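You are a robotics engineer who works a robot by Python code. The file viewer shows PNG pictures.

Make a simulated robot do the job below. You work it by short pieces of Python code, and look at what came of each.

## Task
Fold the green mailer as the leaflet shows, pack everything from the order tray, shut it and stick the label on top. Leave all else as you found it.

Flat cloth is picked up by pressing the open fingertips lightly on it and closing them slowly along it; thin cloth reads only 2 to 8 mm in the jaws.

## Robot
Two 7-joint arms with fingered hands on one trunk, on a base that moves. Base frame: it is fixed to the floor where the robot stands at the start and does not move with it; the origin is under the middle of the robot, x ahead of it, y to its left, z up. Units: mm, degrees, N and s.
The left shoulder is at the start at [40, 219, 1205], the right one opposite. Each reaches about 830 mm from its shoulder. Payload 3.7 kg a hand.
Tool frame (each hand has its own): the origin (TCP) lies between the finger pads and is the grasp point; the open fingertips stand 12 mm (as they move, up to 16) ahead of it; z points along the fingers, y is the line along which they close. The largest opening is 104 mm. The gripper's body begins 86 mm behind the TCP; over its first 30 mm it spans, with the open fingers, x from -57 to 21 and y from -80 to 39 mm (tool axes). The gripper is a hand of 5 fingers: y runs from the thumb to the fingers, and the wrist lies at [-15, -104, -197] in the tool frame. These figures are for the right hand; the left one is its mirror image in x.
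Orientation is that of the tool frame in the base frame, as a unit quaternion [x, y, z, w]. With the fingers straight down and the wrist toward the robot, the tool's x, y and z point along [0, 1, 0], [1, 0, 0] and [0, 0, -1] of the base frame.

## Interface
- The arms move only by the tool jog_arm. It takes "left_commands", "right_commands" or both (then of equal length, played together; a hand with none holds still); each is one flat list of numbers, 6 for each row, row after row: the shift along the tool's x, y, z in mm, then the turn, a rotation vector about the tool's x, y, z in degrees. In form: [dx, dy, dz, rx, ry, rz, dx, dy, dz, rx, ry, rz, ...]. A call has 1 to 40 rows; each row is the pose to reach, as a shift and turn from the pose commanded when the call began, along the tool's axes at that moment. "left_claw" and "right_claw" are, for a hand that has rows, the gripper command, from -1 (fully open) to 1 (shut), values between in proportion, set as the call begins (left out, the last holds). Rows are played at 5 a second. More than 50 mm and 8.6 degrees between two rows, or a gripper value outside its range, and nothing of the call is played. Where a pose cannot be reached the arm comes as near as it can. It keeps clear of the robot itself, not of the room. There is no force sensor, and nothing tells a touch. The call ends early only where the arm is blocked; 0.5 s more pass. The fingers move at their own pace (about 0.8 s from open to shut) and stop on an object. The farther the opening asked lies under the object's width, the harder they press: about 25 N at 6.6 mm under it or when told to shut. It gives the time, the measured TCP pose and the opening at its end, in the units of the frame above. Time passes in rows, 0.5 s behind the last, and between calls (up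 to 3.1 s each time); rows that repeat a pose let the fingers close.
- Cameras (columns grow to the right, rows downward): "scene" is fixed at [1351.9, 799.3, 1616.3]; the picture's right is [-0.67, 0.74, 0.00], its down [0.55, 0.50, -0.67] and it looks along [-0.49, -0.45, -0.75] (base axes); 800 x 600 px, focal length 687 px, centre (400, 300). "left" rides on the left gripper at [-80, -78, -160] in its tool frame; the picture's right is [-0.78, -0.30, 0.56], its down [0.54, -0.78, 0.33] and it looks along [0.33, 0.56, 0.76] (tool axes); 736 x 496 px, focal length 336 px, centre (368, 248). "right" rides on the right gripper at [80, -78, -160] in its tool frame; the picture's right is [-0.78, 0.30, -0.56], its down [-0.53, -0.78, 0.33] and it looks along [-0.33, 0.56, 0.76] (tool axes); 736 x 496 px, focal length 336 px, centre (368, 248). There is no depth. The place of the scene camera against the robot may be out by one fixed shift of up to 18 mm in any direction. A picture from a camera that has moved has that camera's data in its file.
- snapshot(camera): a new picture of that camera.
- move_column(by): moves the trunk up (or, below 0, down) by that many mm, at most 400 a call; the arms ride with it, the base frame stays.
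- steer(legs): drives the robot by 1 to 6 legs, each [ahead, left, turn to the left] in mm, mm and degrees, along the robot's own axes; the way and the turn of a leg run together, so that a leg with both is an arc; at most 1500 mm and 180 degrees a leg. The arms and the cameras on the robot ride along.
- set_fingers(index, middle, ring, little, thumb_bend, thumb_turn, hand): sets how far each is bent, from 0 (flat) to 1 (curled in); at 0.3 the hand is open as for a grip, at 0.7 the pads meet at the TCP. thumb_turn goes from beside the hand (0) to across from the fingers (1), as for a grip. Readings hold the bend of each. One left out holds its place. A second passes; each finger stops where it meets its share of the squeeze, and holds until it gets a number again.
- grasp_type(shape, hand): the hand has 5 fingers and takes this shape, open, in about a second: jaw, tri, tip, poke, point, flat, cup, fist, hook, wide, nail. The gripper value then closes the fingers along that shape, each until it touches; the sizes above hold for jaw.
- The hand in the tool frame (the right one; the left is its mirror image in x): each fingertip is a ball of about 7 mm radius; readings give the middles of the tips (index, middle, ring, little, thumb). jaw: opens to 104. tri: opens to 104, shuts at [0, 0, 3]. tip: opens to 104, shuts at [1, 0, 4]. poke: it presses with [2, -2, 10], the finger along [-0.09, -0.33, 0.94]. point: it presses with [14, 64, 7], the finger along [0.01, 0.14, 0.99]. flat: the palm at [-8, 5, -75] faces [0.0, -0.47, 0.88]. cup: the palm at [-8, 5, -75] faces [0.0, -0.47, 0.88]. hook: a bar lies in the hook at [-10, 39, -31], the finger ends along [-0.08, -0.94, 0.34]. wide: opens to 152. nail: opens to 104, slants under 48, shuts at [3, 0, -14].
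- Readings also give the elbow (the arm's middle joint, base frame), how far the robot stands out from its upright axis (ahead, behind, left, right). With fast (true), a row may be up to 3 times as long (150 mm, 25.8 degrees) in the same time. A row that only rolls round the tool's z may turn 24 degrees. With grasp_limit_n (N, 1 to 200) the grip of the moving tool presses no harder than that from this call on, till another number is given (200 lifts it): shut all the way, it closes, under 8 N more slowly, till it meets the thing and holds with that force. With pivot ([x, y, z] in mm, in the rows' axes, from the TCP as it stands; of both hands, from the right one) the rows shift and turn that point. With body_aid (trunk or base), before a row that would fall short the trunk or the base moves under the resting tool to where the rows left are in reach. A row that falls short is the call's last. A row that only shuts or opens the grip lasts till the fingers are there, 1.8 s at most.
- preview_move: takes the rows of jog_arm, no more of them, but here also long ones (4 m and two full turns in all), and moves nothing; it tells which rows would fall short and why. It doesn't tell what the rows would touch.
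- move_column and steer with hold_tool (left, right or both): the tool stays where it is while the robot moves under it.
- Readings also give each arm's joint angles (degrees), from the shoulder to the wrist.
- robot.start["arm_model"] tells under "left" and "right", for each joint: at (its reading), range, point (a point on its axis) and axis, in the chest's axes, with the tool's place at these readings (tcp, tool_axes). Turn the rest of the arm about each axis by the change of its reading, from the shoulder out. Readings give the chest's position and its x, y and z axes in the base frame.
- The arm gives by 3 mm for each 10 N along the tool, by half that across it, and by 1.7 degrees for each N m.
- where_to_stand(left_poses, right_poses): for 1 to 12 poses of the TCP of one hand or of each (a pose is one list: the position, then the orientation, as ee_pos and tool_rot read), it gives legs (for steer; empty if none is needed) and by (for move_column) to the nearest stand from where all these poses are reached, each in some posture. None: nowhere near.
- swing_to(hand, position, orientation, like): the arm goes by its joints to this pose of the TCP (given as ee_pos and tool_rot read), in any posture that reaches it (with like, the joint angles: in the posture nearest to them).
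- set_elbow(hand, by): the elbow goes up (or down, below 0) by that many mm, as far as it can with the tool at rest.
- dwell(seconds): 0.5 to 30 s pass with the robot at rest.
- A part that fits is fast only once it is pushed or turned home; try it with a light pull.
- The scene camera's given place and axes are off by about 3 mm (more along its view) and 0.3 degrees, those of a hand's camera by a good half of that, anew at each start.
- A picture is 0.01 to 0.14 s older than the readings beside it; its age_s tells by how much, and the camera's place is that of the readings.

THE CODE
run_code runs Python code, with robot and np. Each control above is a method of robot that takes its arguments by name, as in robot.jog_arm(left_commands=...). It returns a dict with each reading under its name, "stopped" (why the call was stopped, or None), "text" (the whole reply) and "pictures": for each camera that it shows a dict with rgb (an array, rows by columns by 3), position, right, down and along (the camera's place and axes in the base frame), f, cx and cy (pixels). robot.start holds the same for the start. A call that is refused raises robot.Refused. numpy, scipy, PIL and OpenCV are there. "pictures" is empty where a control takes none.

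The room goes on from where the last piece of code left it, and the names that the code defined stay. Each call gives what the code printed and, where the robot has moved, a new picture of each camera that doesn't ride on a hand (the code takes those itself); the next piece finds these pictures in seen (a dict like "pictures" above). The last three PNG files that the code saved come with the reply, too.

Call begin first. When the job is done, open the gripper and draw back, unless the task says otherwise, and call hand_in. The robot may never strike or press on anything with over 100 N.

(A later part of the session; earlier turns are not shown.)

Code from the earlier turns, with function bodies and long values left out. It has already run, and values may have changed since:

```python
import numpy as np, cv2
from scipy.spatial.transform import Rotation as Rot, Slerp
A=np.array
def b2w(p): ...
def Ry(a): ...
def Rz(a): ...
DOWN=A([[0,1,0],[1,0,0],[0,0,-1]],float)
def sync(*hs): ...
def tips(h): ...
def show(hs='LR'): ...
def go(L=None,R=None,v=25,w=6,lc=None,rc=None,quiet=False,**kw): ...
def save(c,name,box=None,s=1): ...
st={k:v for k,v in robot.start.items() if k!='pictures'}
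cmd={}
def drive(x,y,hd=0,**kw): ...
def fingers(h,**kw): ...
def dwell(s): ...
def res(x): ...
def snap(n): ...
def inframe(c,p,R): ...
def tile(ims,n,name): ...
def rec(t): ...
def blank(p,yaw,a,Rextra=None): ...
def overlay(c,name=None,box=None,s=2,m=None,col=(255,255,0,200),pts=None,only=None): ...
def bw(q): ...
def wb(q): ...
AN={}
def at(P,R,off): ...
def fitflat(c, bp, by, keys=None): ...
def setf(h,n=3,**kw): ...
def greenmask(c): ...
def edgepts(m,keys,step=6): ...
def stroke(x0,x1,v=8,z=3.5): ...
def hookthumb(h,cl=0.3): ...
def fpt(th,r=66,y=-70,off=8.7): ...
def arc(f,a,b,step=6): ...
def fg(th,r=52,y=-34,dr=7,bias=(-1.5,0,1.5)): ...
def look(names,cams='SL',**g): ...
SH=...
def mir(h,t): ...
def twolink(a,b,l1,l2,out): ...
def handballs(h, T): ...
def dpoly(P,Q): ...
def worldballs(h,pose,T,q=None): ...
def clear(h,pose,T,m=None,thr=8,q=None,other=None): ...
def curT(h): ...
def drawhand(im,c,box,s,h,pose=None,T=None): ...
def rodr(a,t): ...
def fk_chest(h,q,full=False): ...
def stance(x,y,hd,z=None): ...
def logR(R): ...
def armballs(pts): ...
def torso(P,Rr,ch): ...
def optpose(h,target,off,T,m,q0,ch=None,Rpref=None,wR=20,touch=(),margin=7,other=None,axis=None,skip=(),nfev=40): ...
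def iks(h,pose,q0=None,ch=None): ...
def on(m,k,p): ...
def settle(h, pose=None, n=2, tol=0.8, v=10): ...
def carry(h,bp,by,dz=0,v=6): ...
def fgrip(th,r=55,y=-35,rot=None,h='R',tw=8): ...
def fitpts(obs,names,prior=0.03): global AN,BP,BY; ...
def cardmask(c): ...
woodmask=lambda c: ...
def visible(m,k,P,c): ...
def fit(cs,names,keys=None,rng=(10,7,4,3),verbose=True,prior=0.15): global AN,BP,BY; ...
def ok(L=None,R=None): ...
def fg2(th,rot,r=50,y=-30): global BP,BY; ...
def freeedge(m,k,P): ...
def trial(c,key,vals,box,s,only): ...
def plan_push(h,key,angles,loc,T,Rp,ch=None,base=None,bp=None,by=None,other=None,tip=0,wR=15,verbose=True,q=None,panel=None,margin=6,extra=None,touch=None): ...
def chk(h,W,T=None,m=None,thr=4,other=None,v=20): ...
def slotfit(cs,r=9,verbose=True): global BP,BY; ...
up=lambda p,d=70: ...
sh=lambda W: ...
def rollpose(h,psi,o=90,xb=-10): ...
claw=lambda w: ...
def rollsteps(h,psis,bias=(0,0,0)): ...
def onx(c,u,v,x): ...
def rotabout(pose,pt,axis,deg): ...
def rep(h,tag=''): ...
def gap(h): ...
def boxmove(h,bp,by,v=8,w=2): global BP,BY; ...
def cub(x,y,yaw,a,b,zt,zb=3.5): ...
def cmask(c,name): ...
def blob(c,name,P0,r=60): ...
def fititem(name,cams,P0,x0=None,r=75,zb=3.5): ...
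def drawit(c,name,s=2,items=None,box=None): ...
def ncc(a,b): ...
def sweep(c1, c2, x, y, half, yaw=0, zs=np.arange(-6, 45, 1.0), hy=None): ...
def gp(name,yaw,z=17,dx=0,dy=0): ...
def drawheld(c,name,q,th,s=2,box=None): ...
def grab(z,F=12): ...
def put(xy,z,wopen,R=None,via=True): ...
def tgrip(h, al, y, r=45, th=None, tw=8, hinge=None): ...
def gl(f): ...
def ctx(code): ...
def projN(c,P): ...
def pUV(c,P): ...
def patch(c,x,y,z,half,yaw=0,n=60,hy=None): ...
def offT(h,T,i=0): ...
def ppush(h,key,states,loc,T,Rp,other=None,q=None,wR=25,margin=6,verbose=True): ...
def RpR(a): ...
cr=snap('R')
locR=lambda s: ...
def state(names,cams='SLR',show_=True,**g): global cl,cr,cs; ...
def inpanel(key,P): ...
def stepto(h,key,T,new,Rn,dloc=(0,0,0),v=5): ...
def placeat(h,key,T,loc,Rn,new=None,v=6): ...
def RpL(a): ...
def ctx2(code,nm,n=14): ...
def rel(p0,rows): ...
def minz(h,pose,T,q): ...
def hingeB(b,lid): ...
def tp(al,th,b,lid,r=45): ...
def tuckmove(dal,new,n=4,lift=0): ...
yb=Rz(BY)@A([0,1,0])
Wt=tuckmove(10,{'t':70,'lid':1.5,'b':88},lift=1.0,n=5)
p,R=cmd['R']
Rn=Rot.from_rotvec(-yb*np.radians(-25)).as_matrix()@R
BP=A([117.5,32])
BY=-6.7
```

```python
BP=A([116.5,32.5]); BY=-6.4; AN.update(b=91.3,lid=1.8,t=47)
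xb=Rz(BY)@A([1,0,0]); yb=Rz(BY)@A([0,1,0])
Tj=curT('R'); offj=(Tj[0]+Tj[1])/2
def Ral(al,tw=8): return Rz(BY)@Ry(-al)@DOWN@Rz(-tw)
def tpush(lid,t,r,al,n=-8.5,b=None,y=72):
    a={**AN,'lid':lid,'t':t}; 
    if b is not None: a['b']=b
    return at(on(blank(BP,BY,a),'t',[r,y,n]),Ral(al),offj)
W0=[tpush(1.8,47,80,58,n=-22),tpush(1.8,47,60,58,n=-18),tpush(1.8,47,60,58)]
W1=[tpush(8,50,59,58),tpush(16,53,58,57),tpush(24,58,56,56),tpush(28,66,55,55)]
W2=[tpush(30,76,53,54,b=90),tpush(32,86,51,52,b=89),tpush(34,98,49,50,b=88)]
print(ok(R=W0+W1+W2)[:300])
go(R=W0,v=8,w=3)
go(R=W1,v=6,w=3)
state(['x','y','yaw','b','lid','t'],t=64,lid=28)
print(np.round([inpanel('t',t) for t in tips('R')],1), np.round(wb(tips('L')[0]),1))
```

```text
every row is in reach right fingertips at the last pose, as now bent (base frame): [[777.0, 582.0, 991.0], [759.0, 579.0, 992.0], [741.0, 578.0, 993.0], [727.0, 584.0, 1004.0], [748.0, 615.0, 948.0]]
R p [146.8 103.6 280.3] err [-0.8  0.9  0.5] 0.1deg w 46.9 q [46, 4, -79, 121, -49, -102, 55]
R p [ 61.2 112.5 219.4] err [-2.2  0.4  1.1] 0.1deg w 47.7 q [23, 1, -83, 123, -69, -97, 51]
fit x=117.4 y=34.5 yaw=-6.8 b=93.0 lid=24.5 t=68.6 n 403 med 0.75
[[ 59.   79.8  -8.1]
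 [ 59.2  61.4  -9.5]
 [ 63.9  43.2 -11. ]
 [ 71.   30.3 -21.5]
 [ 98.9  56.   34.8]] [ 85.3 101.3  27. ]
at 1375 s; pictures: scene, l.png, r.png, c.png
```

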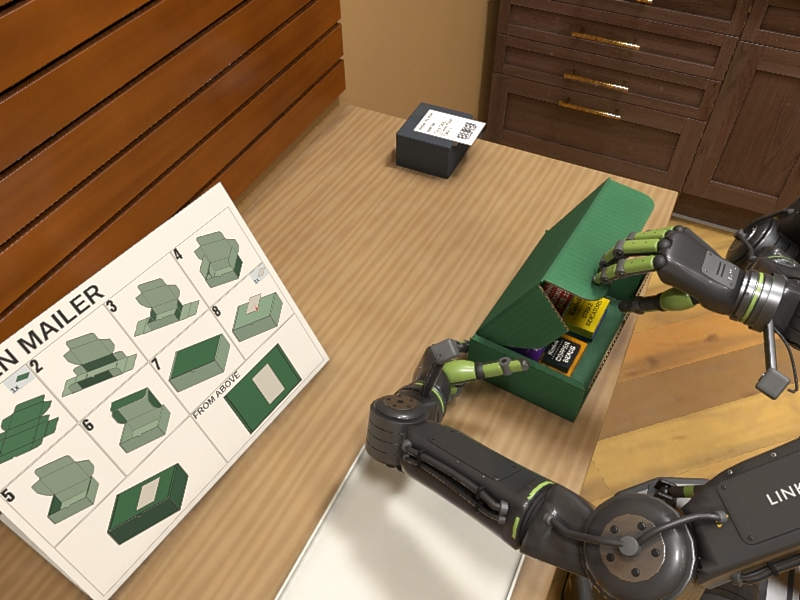

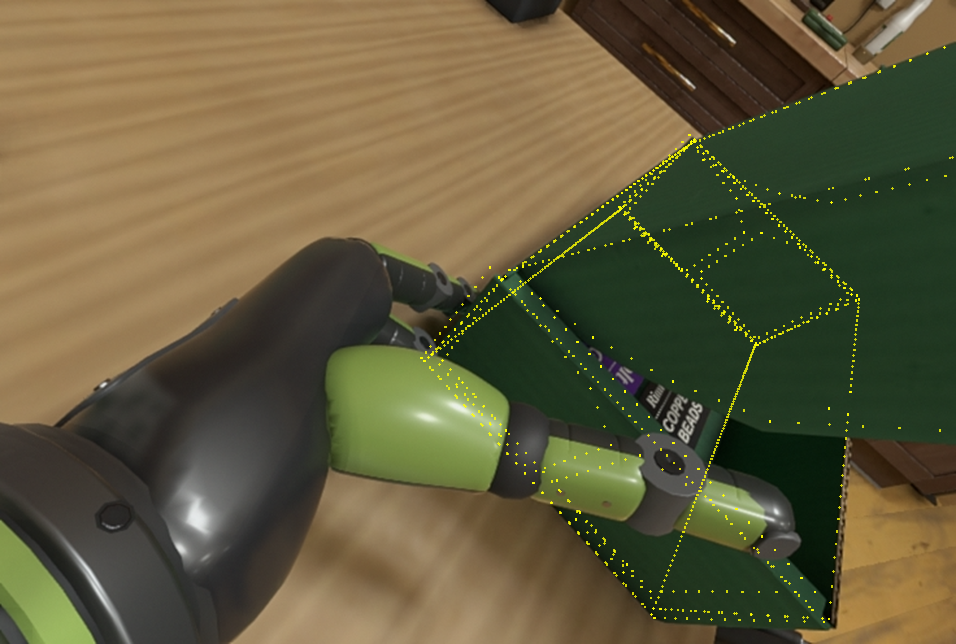

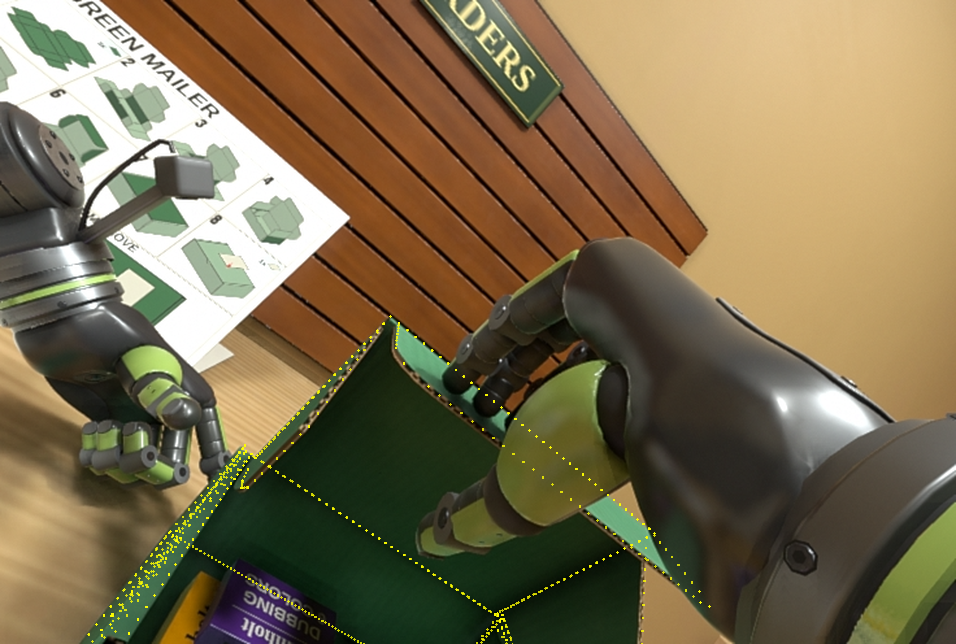

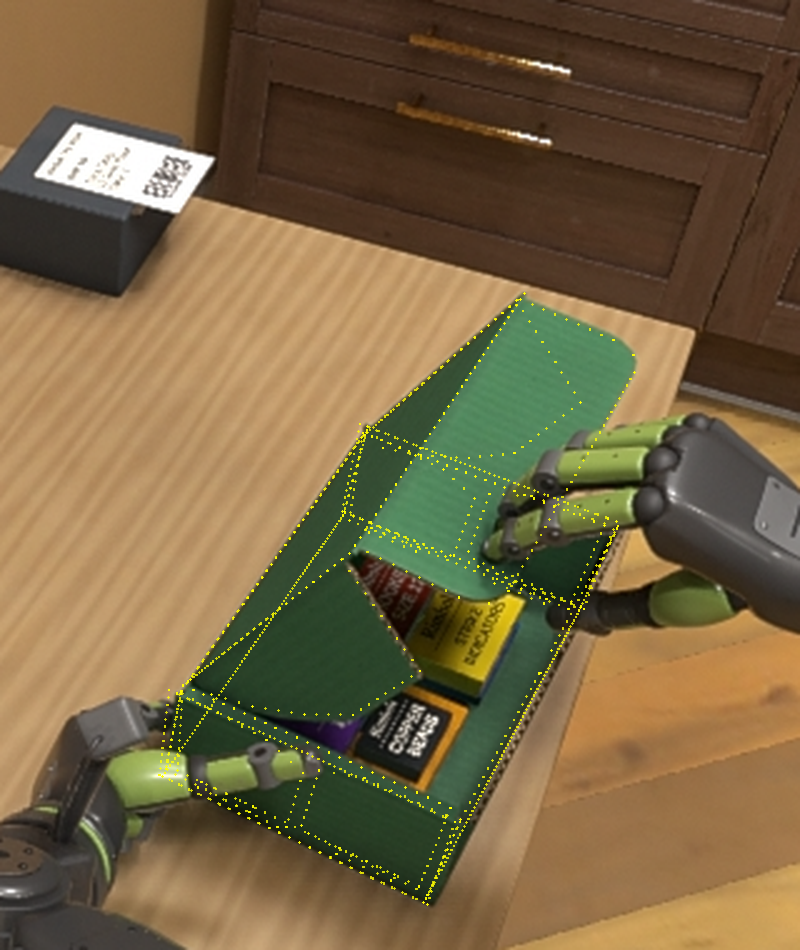

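```python
def tstep(new,dal=0,dr=0,n=3):
    p0,R0=cmd['R']; tip0=p0+R0@offj
    loc=inpanel('t',tips('R')[:2].mean(0)); W_=[]
    for s in np.linspace(0,1,n+1)[1:]:
        a=dict(AN); a.update({k:AN[k]+(v-AN[k])*s for k,v in new.items()})
        D=on(blank(BP,BY,a),'t',loc+A([dr*s,0,0]))-on(blank(BP,BY,AN),'t',loc)
        W_.append(at(tip0+D,Rot.from_rotvec(-yb*np.radians(dal*s)).as_matrix()@R0,offj))
    return W_
go(R=tstep({'t':84,'lid':28,'b':92},dal=-2,dr=-2.5),v=5,w=3)
state(['x','y','yaw','b','lid','t'],t=84,lid=28,b=92,show_=False)
print(np.round(inpanel('t',tips('R')[:2].mean(0)),1))
go(R=tstep({'t':99,'lid':AN['lid']+3,'b':AN['b']-1},dal=-2,dr=-2.5),v=5,w=3)
state(['x','y','yaw','b','lid','t'],t=99,lid=AN['lid']+3,b=AN['b']-1)
print(np.round(inpanel('t',tips('R')[:2].mean(0)),1), np.round(wb(tips('L')[0]),1))
```

```text
R p [ 60.4 114.  199.3] err [-2.3  1.8  1.7] 0.4deg w 46.8 q [22, 2, -83, 122, -69, -96, 54]
fit x=116.1 y=35.5 yaw=-5.9 b=92.2 lid=28.1 t=83.8 n 417 med 0.92
[55.1 71.8 -8.6]
R p [ 65.8 111.9 182.8] err [-1.9  0.2  1.4] 0.7deg w 46.7 q [21, 3, -82, 120, -67, -95, 56]
fit x=114.5 y=35.1 yaw=-6.7 b=90.8 lid=30.7 t=98.5 n 410 med 0.78
[54.7 70.1 -7.3] [ 88.3 100.5  26.9]
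at 1378 s; pictures: scene, l.png, r.png, c.png
```

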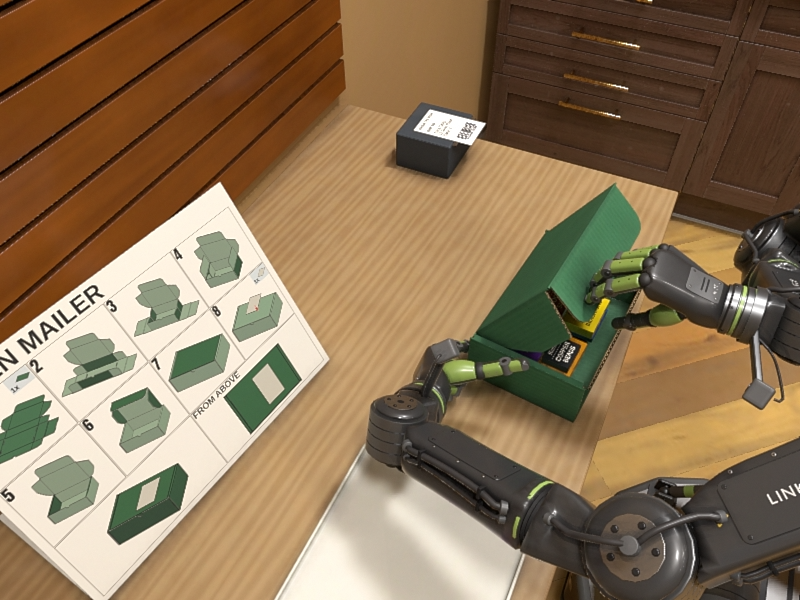

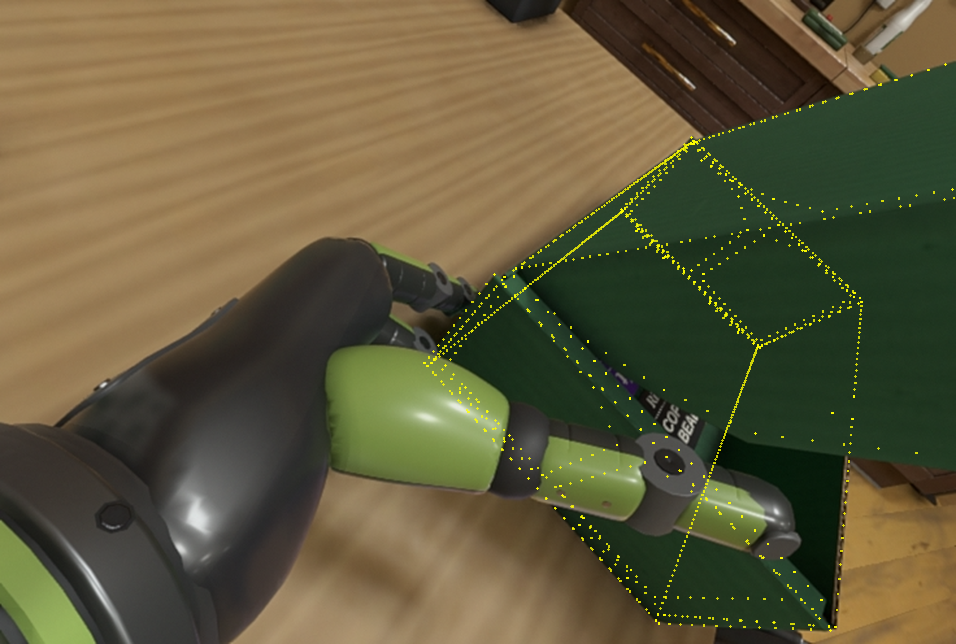

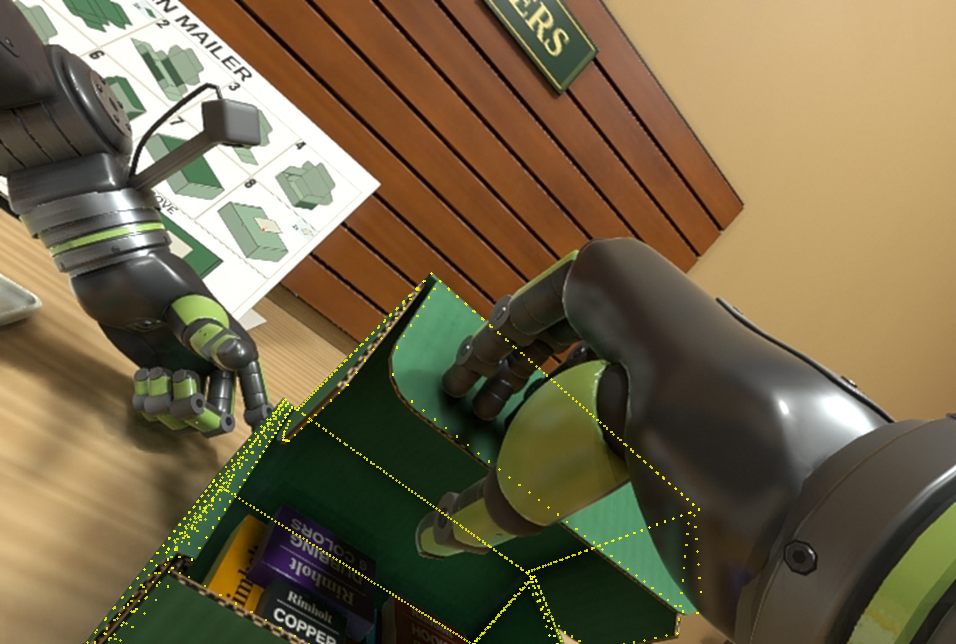

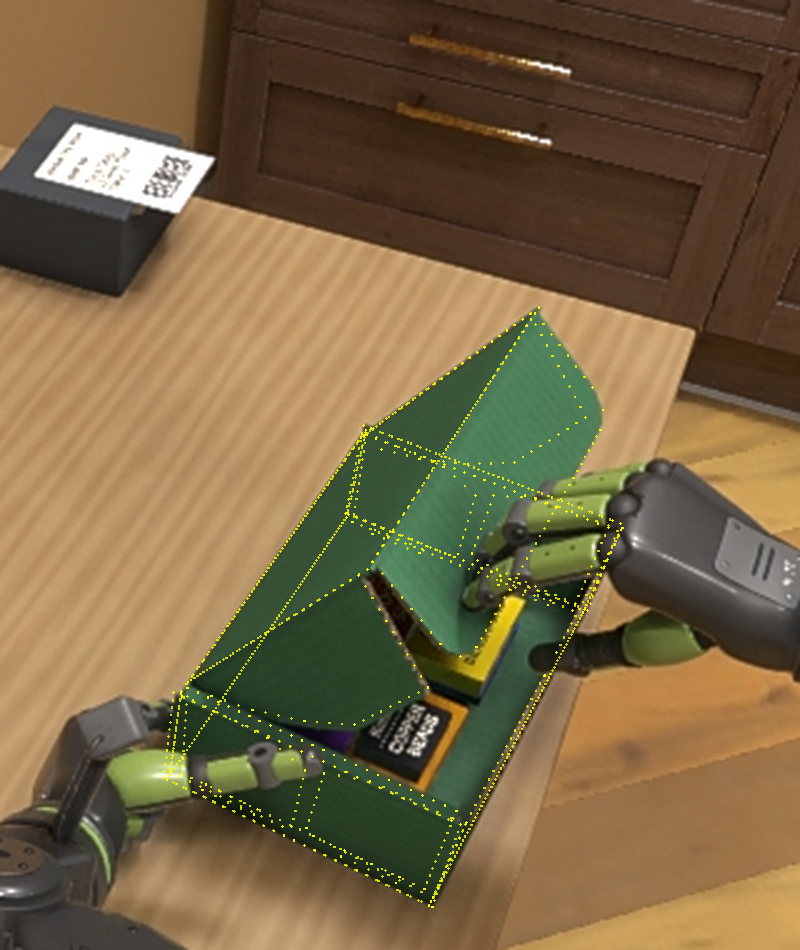

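```python
go(R=tstep({'t':101,'lid':44,'b':90},dal=0,dr=-1.5),v=5,w=3)
state(['x','y','yaw','b','lid','t'],t=101,lid=44,b=90,show_=False)
print(np.round(inpanel('t',tips('R')[:2].mean(0)),1))
go(R=tstep({'t':102,'lid':56,'b':89.5},dal=0,dr=-1.5),v=5,w=3)
state(['x','y','yaw','b','lid','t'],t=102,lid=56,b=89.5)
print(np.round(inpanel('t',tips('R')[:2].mean(0)),1), np.round(wb(tips('L')[0]),1))
save(cr,'r.png',None,2)
```

```text
R p [ 50.7 115.2 152.3] err [-0.7  1.6  2. ] 0.7deg w 47.0 q [18, 4, -86, 117, -70, -95, 61]
fit x=117.5 y=35.6 yaw=-6.4 b=91.7 lid=39.9 t=103.6 n 412 med 0.83
[59.2 70.9 -8.2]
R p [ 38.8 116.2 116. ] err [-0.9  1.3  1. ] 0.5deg w 46.9 q [16, 6, -88, 112, -73, -94, 67]
fit x=113.7 y=34.9 yaw=-7.3 b=89.4 lid=62.6? t=103.0? n 296 med 0.87
[39.  70.4 -8.1] [ 89. 101.  27.]
at 1382 s; pictures: scene, l.png, c.png, r.png
```

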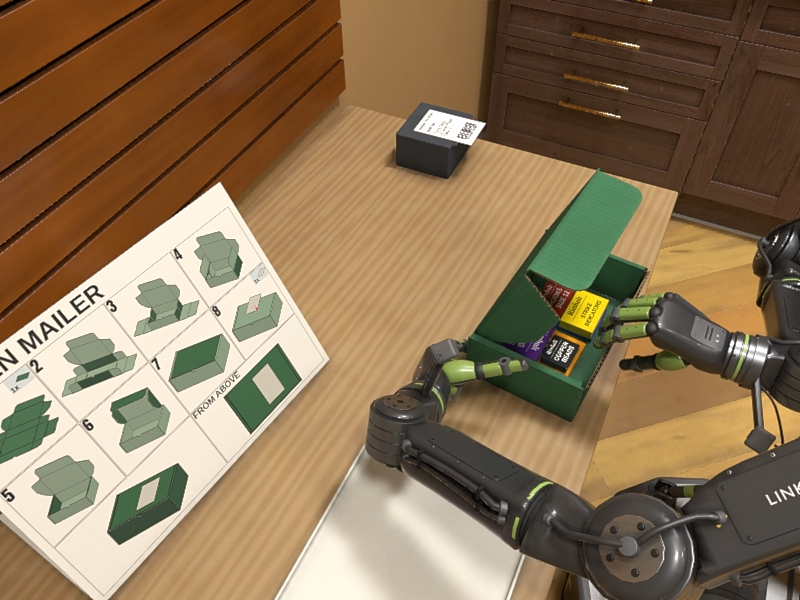

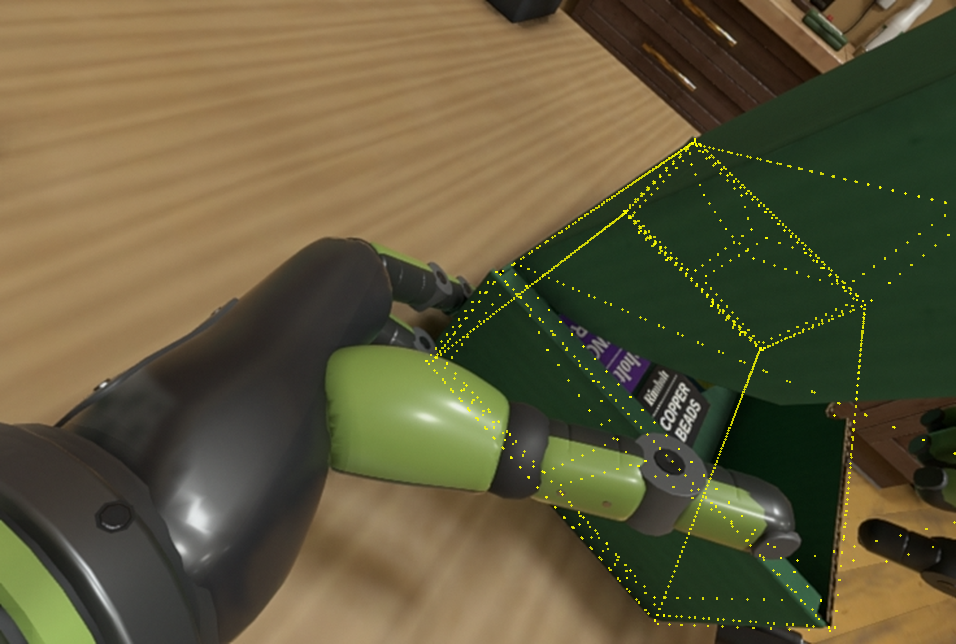

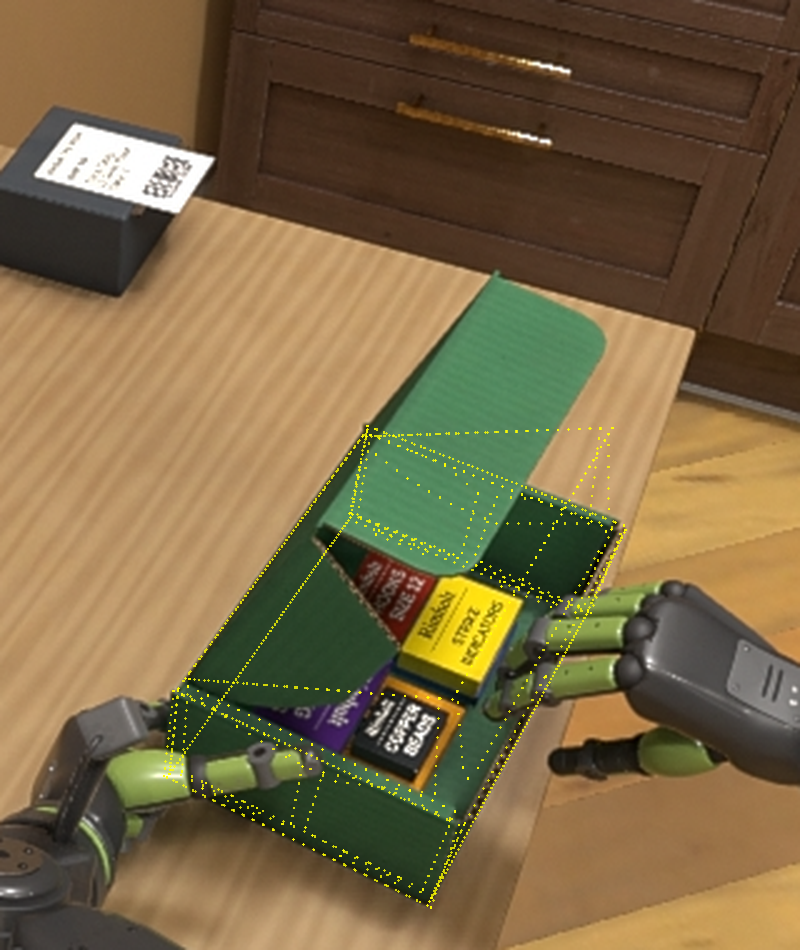

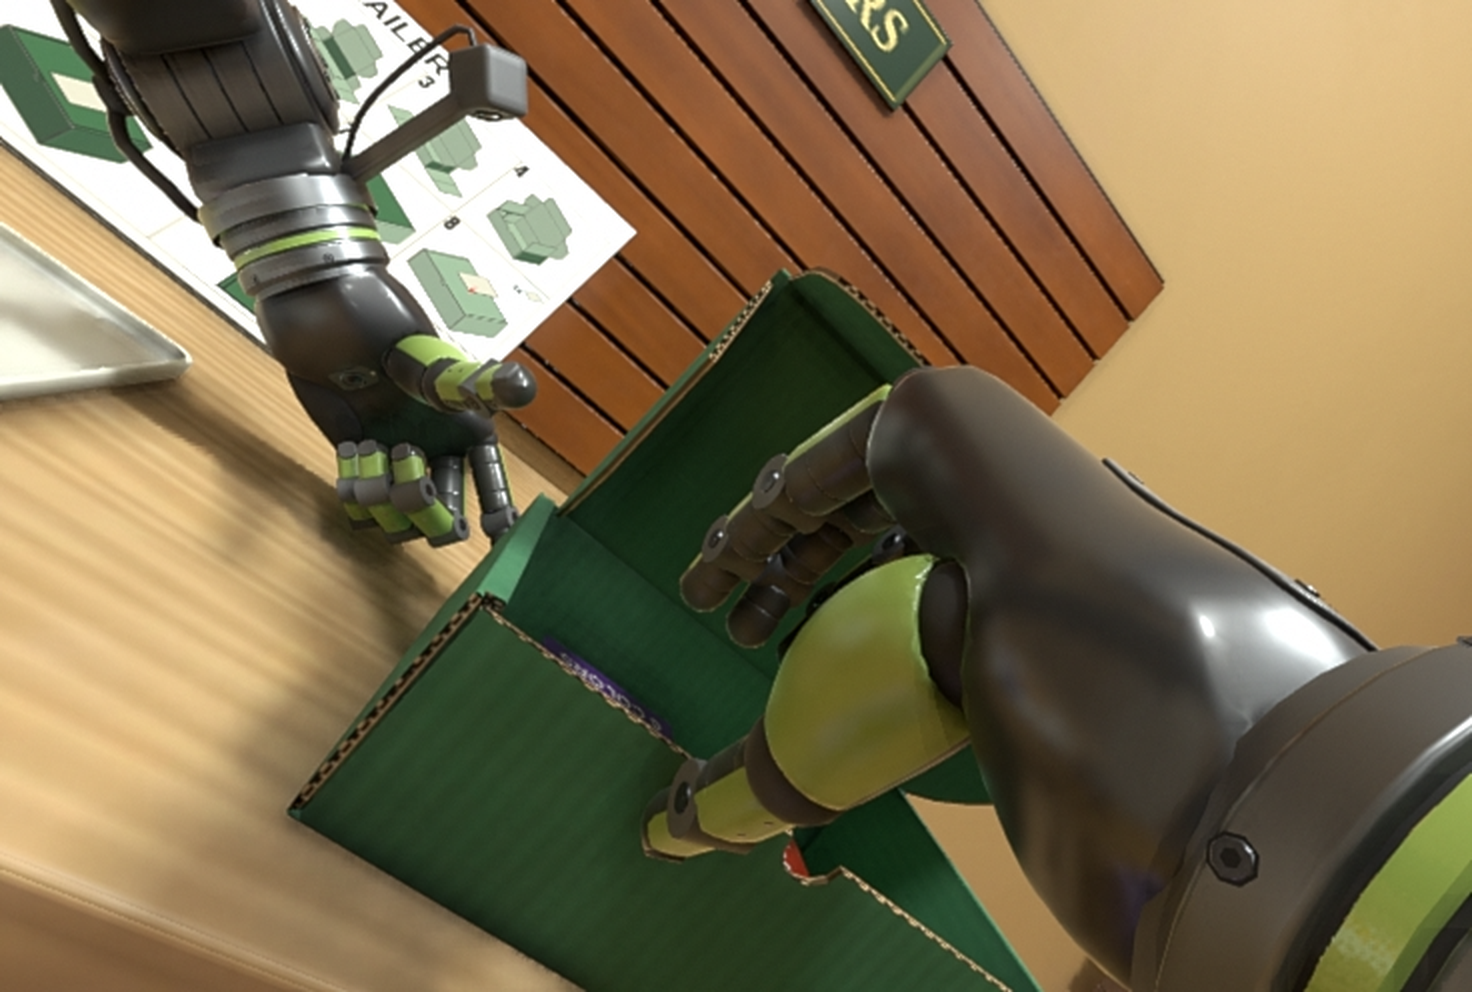

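```python
p,R=cmd['R']
go(R=[(p+A([-45,-10,60]),R)],v=15)
p,R=cmd['R']
go(R=[(A([0,-40,215]),Rz(20)@Ry(-30)@DOWN)],v=20,w=5)
BP=A([115,35]); BY=-6.7
state(['x','y','yaw','b','lid','t','dL','dR'],t=74,lid=20,b=90)
save(cr,'r0.png',None,2)
```

```text
NOTE ["right hand out of reach, approached as far as the arm can: row 4 (row 4: the arm would meet the robot's body; short by 8.0 mm and 0.0 degrees)"]
STOPPED None
L p [176.6 165.7  31.9] err [-1.8  1.8 -0. ] 0.1deg w 133.6 q [49, 32, -62, 56, 123, -69, -18]
R p [ 14.8 110.3 148.7] err [ 20.1   5.4 -26.3] 0.5deg w 46.9 q [14, 5, -90, 119, -76, -98, 60]
Traceback (most recent call last):
  File "code192", line 2, in <module>
    go(R=[(p+A([-45,-10,60]),R)],v=15)
    ~~^^^^^^^^^^^^^^^^^^^^^^^^^^^^^^^^
Short: None
at 1384 s; pictures: scene
```

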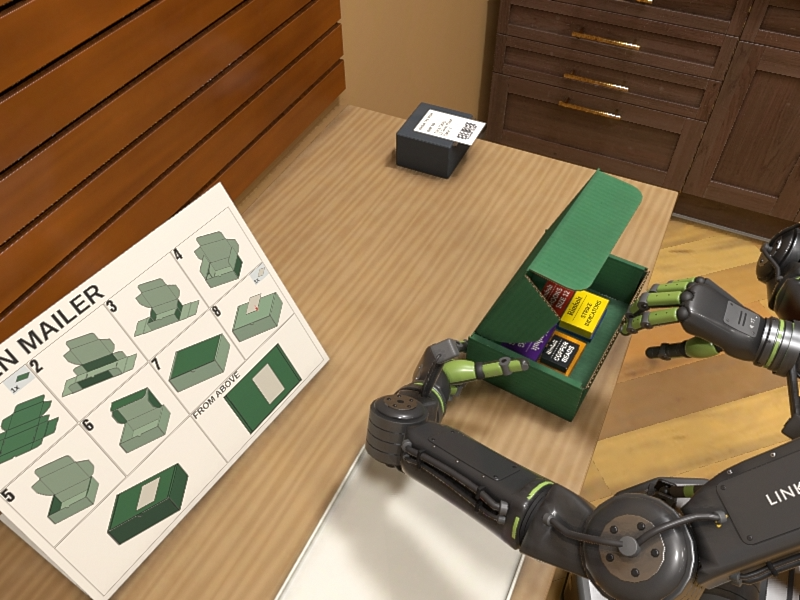

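```python
sync()
BP=A([115,35]); BY=-6.7; AN.update(t=74,lid=20,b=90)
W_=[(A([15,60,150]),Rz(10)@Ry(-35)@DOWN),(A([0,-40,190]),Rz(25)@Ry(-20)@DOWN)]
print(chk('R',W_,thr=10))
go(R=W_,v=15,w=4)
state(['x','y','yaw','b','lid','t','dL','dR'],t=74,lid=20,b=90)
save(cr,'r0.png',None,2)
```

```text
right hand would fall short: row 1, 2, 3, 4, 5, 6 (row 1: the arm would meet the robot's body; short by 14.0 mm and 5.0 degrees; the last pose is in reach with the trunk moved by -300.0 mm; with body_
None
NOTE ["right hand out of reach, approached as far as the arm can: row 1 (row 1: the arm would meet the robot's body; short by 7.0 mm and 3.0 degrees)"]
STOPPED None
L p [176.5 165.5  32. ] err [-0.1 -0.2  0.1] 0.0deg w 133.6 q [49, 32, -62, 56, 123, -69, -18]
R p [ 13.  106.5 148.4] err [ 13.  146.5 -41.6] 38.2deg w 46.9 q [14, 5, -89, 121, -74, -98, 60]
Traceback (most recent call last):
  File "code193", line 5, in <module>
    go(R=W_,v=15,w=4)
    ~~^^^^^^^^^^^^^^^
Short: None
at 1385 s; pictures: scene
```

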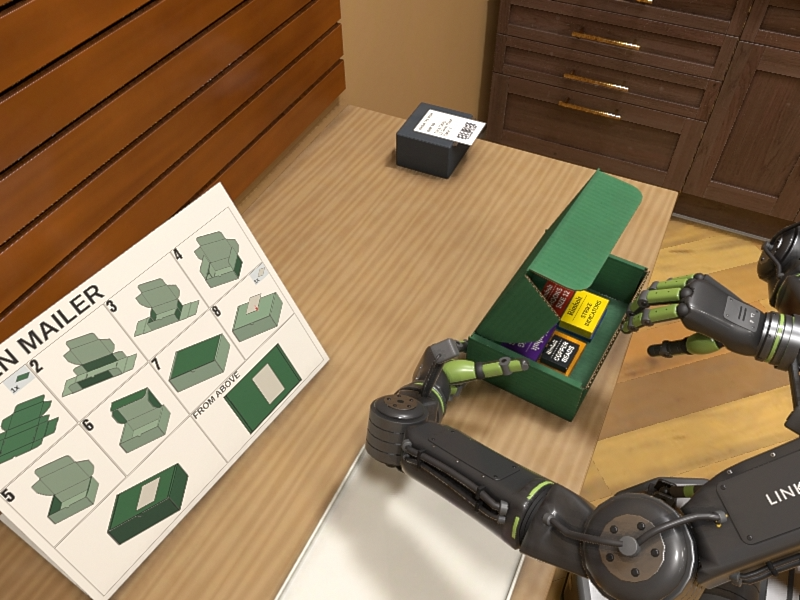

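```python
sync(); p,R=cmd['R']
print(b2w(A(st['right_elbow'])), st['stands out'])
for nm,W_ in {'fwd':[(p+A([20,0,0]),R)],'fwd+yaw':[(p+A([20,0,0]),R),(p+A([20,-20,0]),Rz(25)@R)],'fwd,pitch':[(p+A([20,0,0]),R),(p+A([20,0,5]),Rz(0)@Ry(-20)@DOWN),(p+A([5,-100,30]),Rz(20)@Ry(-20)@DOWN)],'right':[(p+A([20,0,0]),R),(p+A([20,-120,0]),Rz(20)@R)]}.items():
    print(nm, ok(R=W_)[:160])
```

```text
[-182.44733351 -178.45520585   92.4       ] [570.0, 315.0, 449.0, 291.0]
fwd every row is in reach right fingertips at the last pose, as now bent (base frame): [[761.0, 618.0, 953.0], [743.0, 614.0, 952.0], [725.0, 614.0, 955.0], [711.0,
fwd+yaw every row is in reach right fingertips at the last pose, as now bent (base frame): [[743.0, 616.0, 953.0], [728.0, 606.0, 952.0], [713.0, 598.0, 955.0], [698.0,
fwd,pitch right hand would fall short: row 2, 3, 4, 5, 6, 7, 8 (row 2: the arm would meet the robot's body; short by 1.0 mm and 7.0 degrees; the last pose is in reach wit
right every row is in reach right fingertips at the last pose, as now bent (base frame): [[648.0, 586.0, 953.0], [632.0, 577.0, 952.0], [616.0, 570.0, 955.0], [601.0,
at 1385 s; pictures: scene
```

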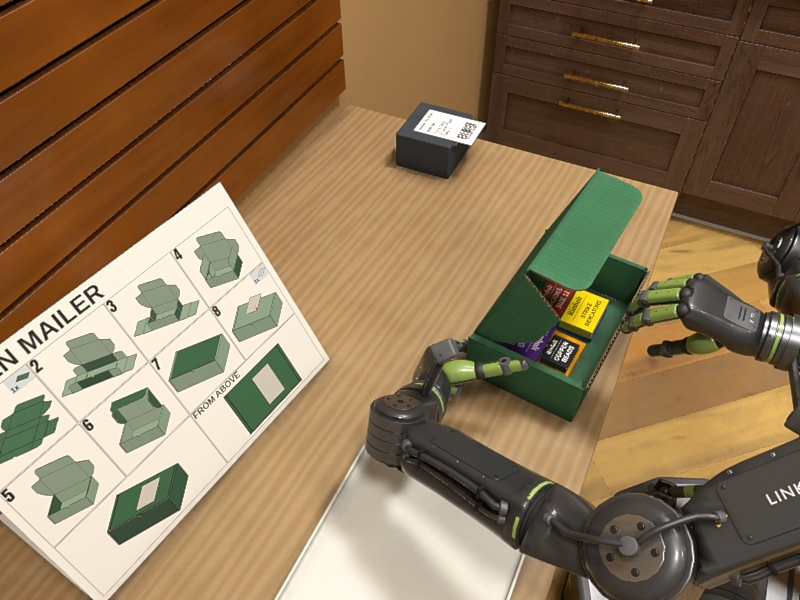

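```python
def goc(h,W_,**kw):
    t=ok(**{h:W_})
    if not t.startswith('every row'): print('NOT MOVED:',t[:400]); return False
    go(**{h:W_},**kw); return True
W_=[(p+A([20,0,0]),R),(p+A([15,-130,0]),Rz(20)@R)]
goc('R',W_,v=15,w=4)
r=robot.set_elbow(hand='right',by=130); st.update({k:v for k,v in r.items() if k!='pictures'}); sync(); show()
goc('R',[(A([5,-70,200]),Rz(30)@Ry(-25)@DOWN)],v=15,w=4)
state(['x','y','yaw','b','lid','t','dL','dR'],t=74,lid=20,b=90)
save(cr,'r0.png',None,2)
```

```text
R p [ 31.1 -23.1 147. ] err [ 3.1  0.4 -1.4] 0.4deg w 46.9 q [22, 51, -88, 144, -62, -71, 80]
L p [177.9 164.5  30.9] err [0. 0. 0.] 0.0deg w 133.6 q [49, 33, -62, 56, 123, -69, -18]
R p [ 30.  -21.4 146.3] err [0. 0. 0.] 0.0deg w 46.9 q [75, 27, -146, 144, -49, -113, 107]
NOT MOVED: right hand would fall short: row 1, 2, 3, 4 (row 1: joint 3, 4 at its end (1 is at the shoulder); short by 19.0 mm and 6.0 degrees; the last pose is in reach with the trunk moved by -300.0 mm; with body_aid the robot looks for a place from which the rows are in reach) right fingertips at the last pose, as now bent (base frame): [[583.0, 599.0, 1003.0], [569.0, 588.0, 1002.0], [555.0, 578.0, 1004.0
fit x=112.7 y=34.1 yaw=-7.2 b=88.8 lid=21.9 t=74.7 dL=84.6 dR=89.8? n 402 med 0.79
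at 1390 s; pictures: scene, r.png, c.png, r0.png
```

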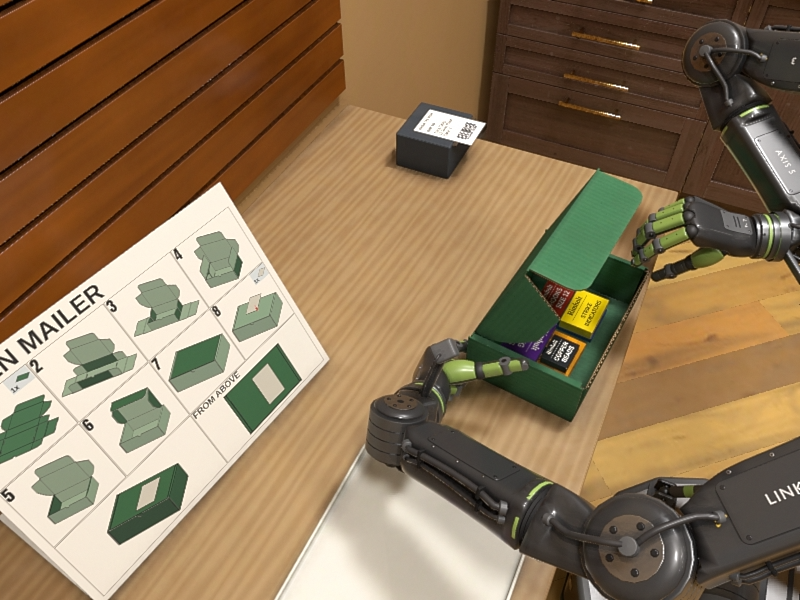

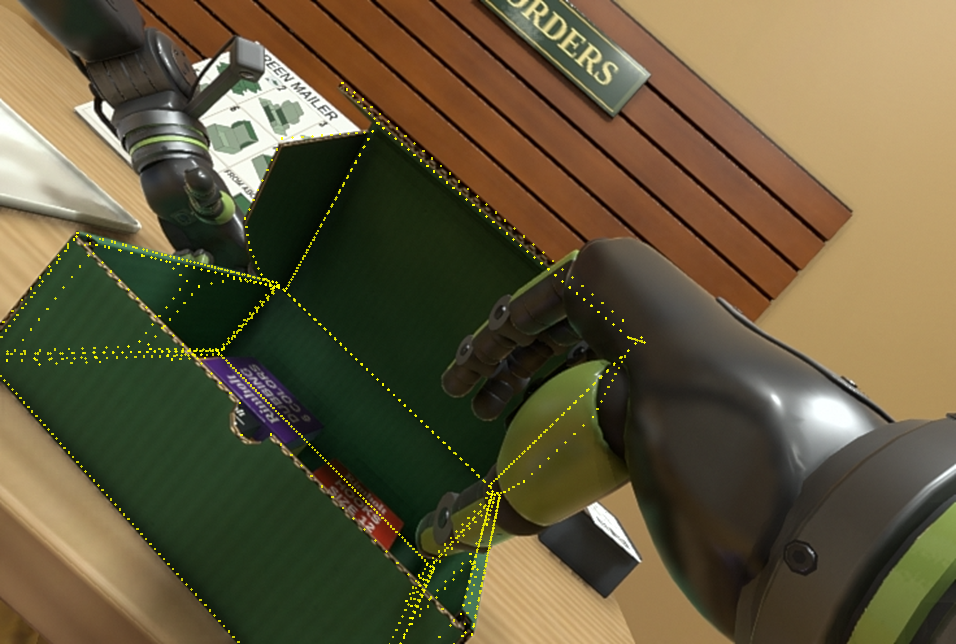

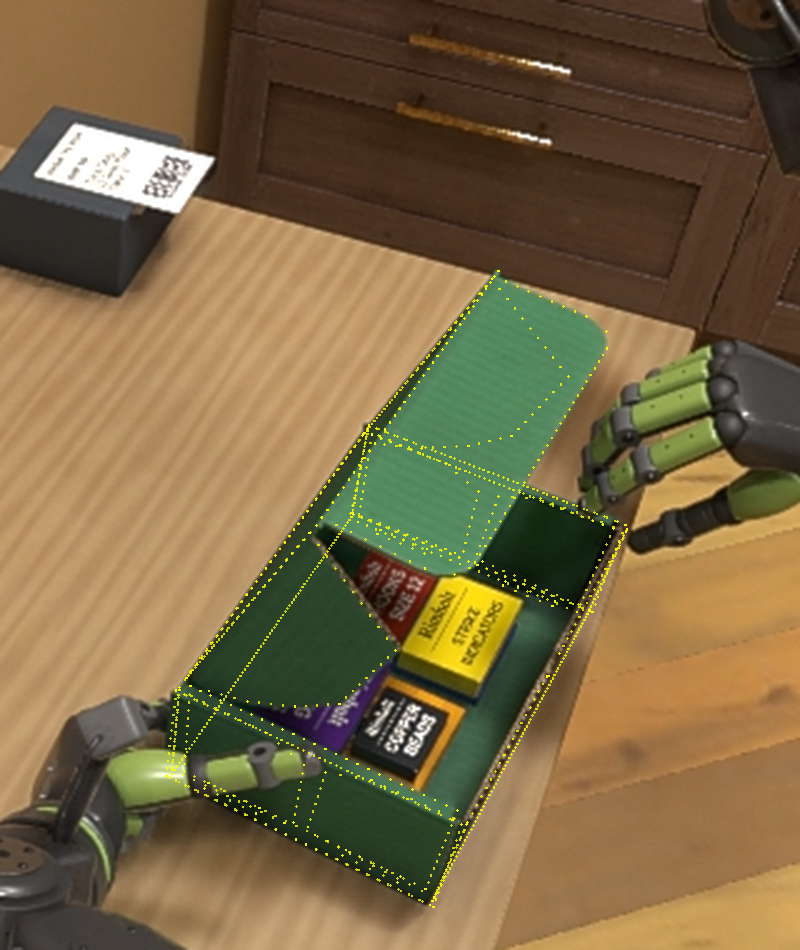

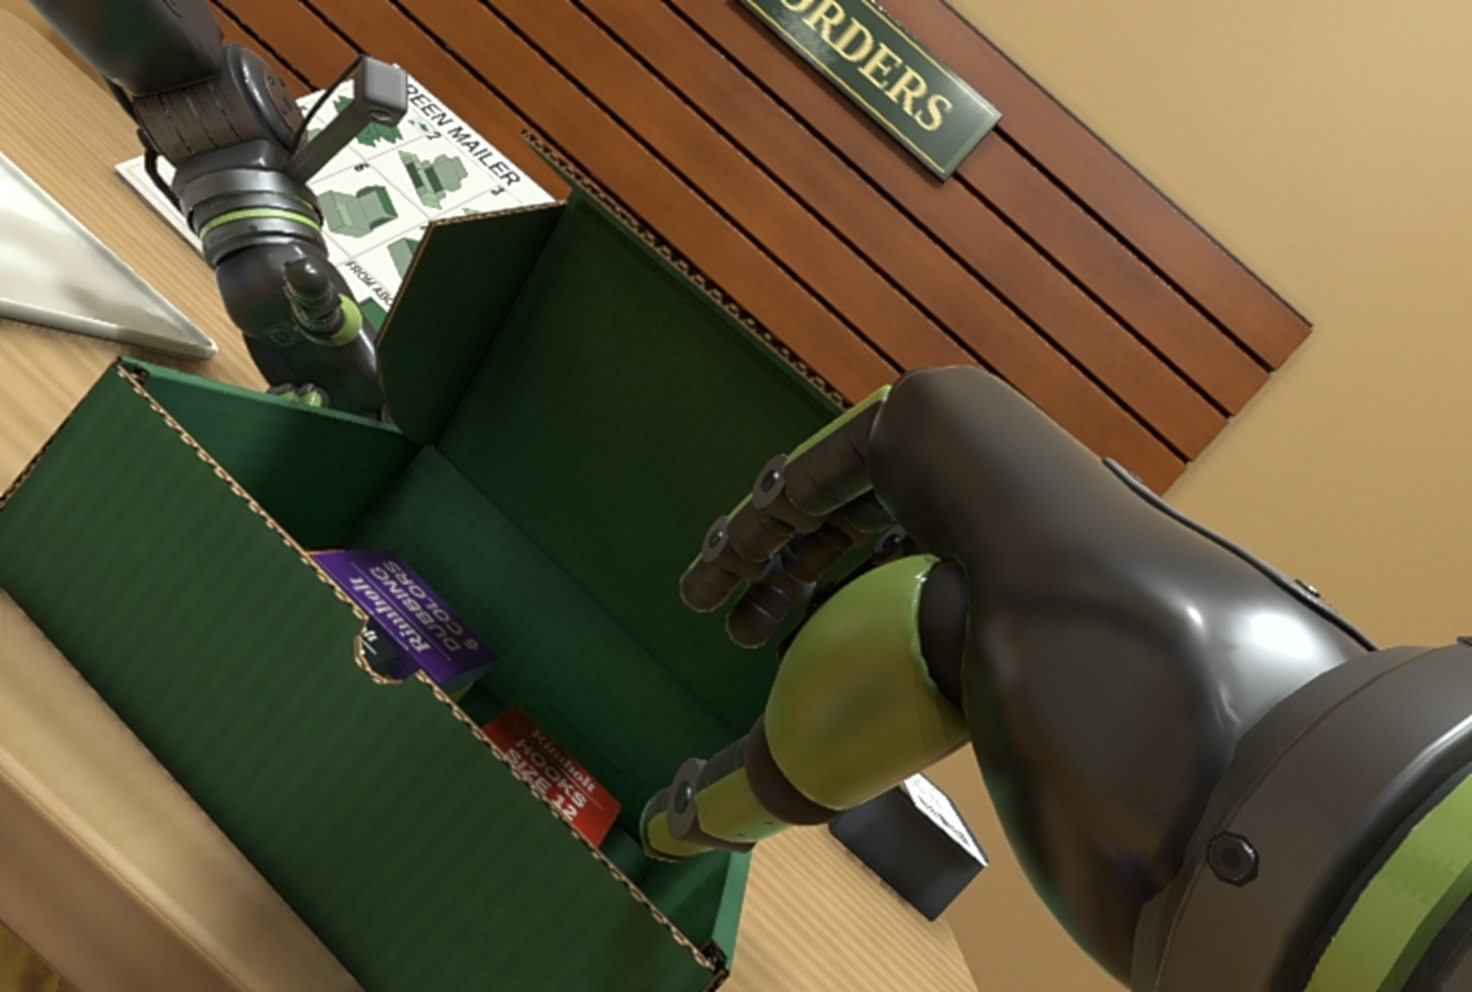

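```python
p,R=cmd['L']; go(L=[(p+xb*3,R)],v=4)
drive(-340,45,0,hold_tool='left')
r=robot.set_elbow(hand='right',by=-50); st.update({k:v for k,v in r.items() if k!='pictures'}); sync(); show()
xb=Rz(BY)@A([1,0,0]); yb=Rz(BY)@A([0,1,0])
vp=(bw([-90,-200,150]),Rz(BY+8)@Ry(-30)@DOWN)
p,R=cmd['R']
goc('R',[(p+A([25,-60,0]),R),vp],v=15,w=4)
dwell(0.5); cr=snap('R'); save(cr,'r0.png',None,2); print(np.round(wb(A(cr['position']))))
```

```text
L p [180.3 165.   32.5] err [-0.5  0.8  1.6] 0.0deg w 133.3 q [49, 32, -61, 55, 123, -69, -18]
drive None [-333.4   47.2] 0.1
L p [181.7 164.4  32.7] err [0. 0. 0.] 0.0deg w 133.3 q [54, 25, -60, 38, 123, -76, -24]
R p [ -2.3 -28.6 146.7] err [0. 0. 0.] 0.0deg w 46.9 q [60, 41, -129, 144, -57, -97, 94]
NOT MOVED: right hand would fall short: row 3, 4, 5, 6 (row 3: joint 4 at its end (1 is at the shoulder); short by 13.0 mm and 5.0 degrees; the last pose is in reach with the trunk moved by -350.0 mm; with body_aid the robot looks for a place from which the rows are in reach) right fingertips at the last pose, as now bent (base frame): [[500.0, 577.0, 952.0], [482.0, 573.0, 950.0], [465.0, 572.0, 953.0], [45
[-298.  -77.  183.]
at 1394 s; pictures: scene, r0.png
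```

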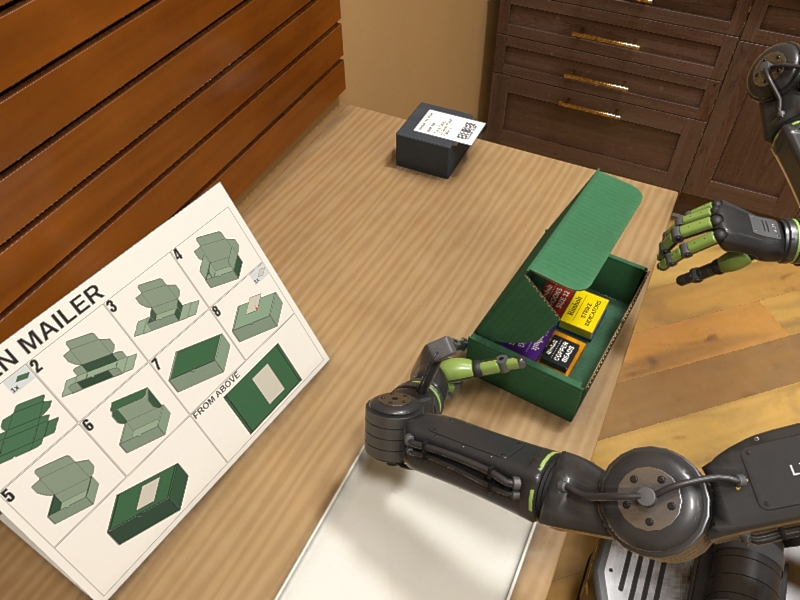

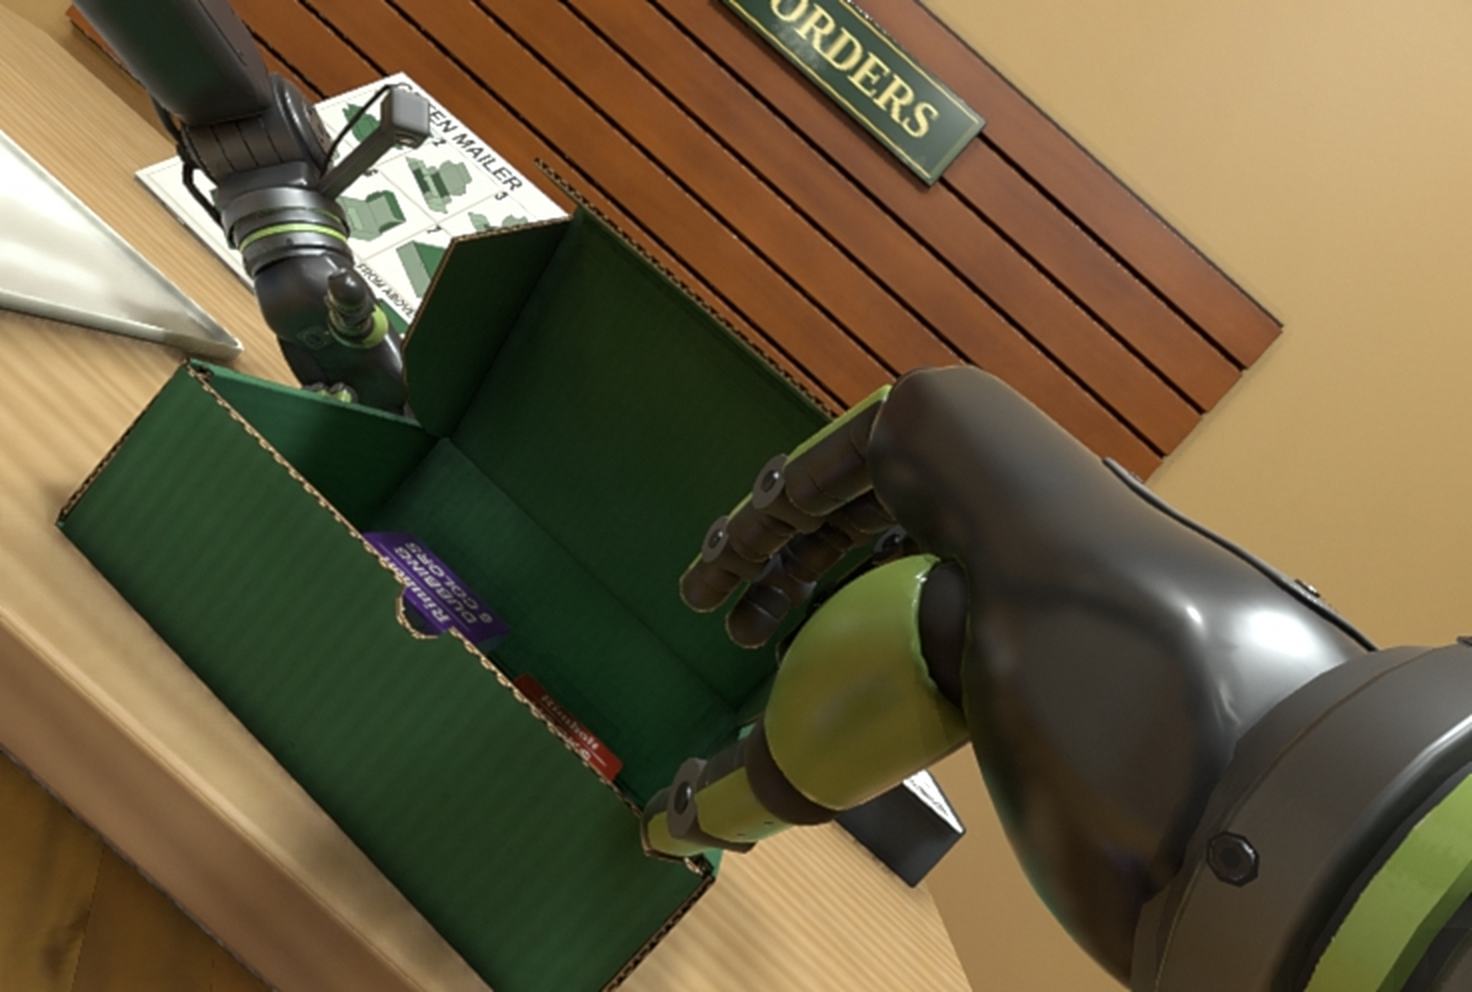

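```python
p,R=cmd['R']
vp=(bw([-40,-199,125]),Rz(BY)@Ry(-5)@DOWN)
W_=[(A([25,-40,135]),Rz(10)@Ry(-30)@DOWN),(A([35,-100,125]),Rz(5)@Ry(-12)@DOWN),vp]
print(chk('R',W_,thr=10))
if goc('R',W_,v=15,w=4):
    dwell(0.5); cr=snap('R'); cvR=cr; save(cr,'r0.png',None,2); print(np.round(wb(A(cr['position']))))
```

```text
right hand would fall short: row 1, 2, 3, 4, 5, 6, 7, 8 (row 1: joint 4 at its end (1 is at the shoulder); short by 6.0 mm and 5.0 degrees; another posture of the arm reaches the last pose; with body_
None
NOT MOVED: right hand would fall short: row 1, 2, 3, 4, 5, 6, 7, 8 (row 1: joint 4 at its end (1 is at the shoulder); short by 6.0 mm and 5.0 degrees; another posture of the arm reaches the last pose; with body_aid the robot looks for a place from which the rows are in reach) right fingertips at the last pose, as now bent (base frame): [[509.0, 527.0, 923.0], [490.0, 527.0, 923.0], [473.0, 526.0, 927.0], [46
at 1394 s; pictures: scene
```

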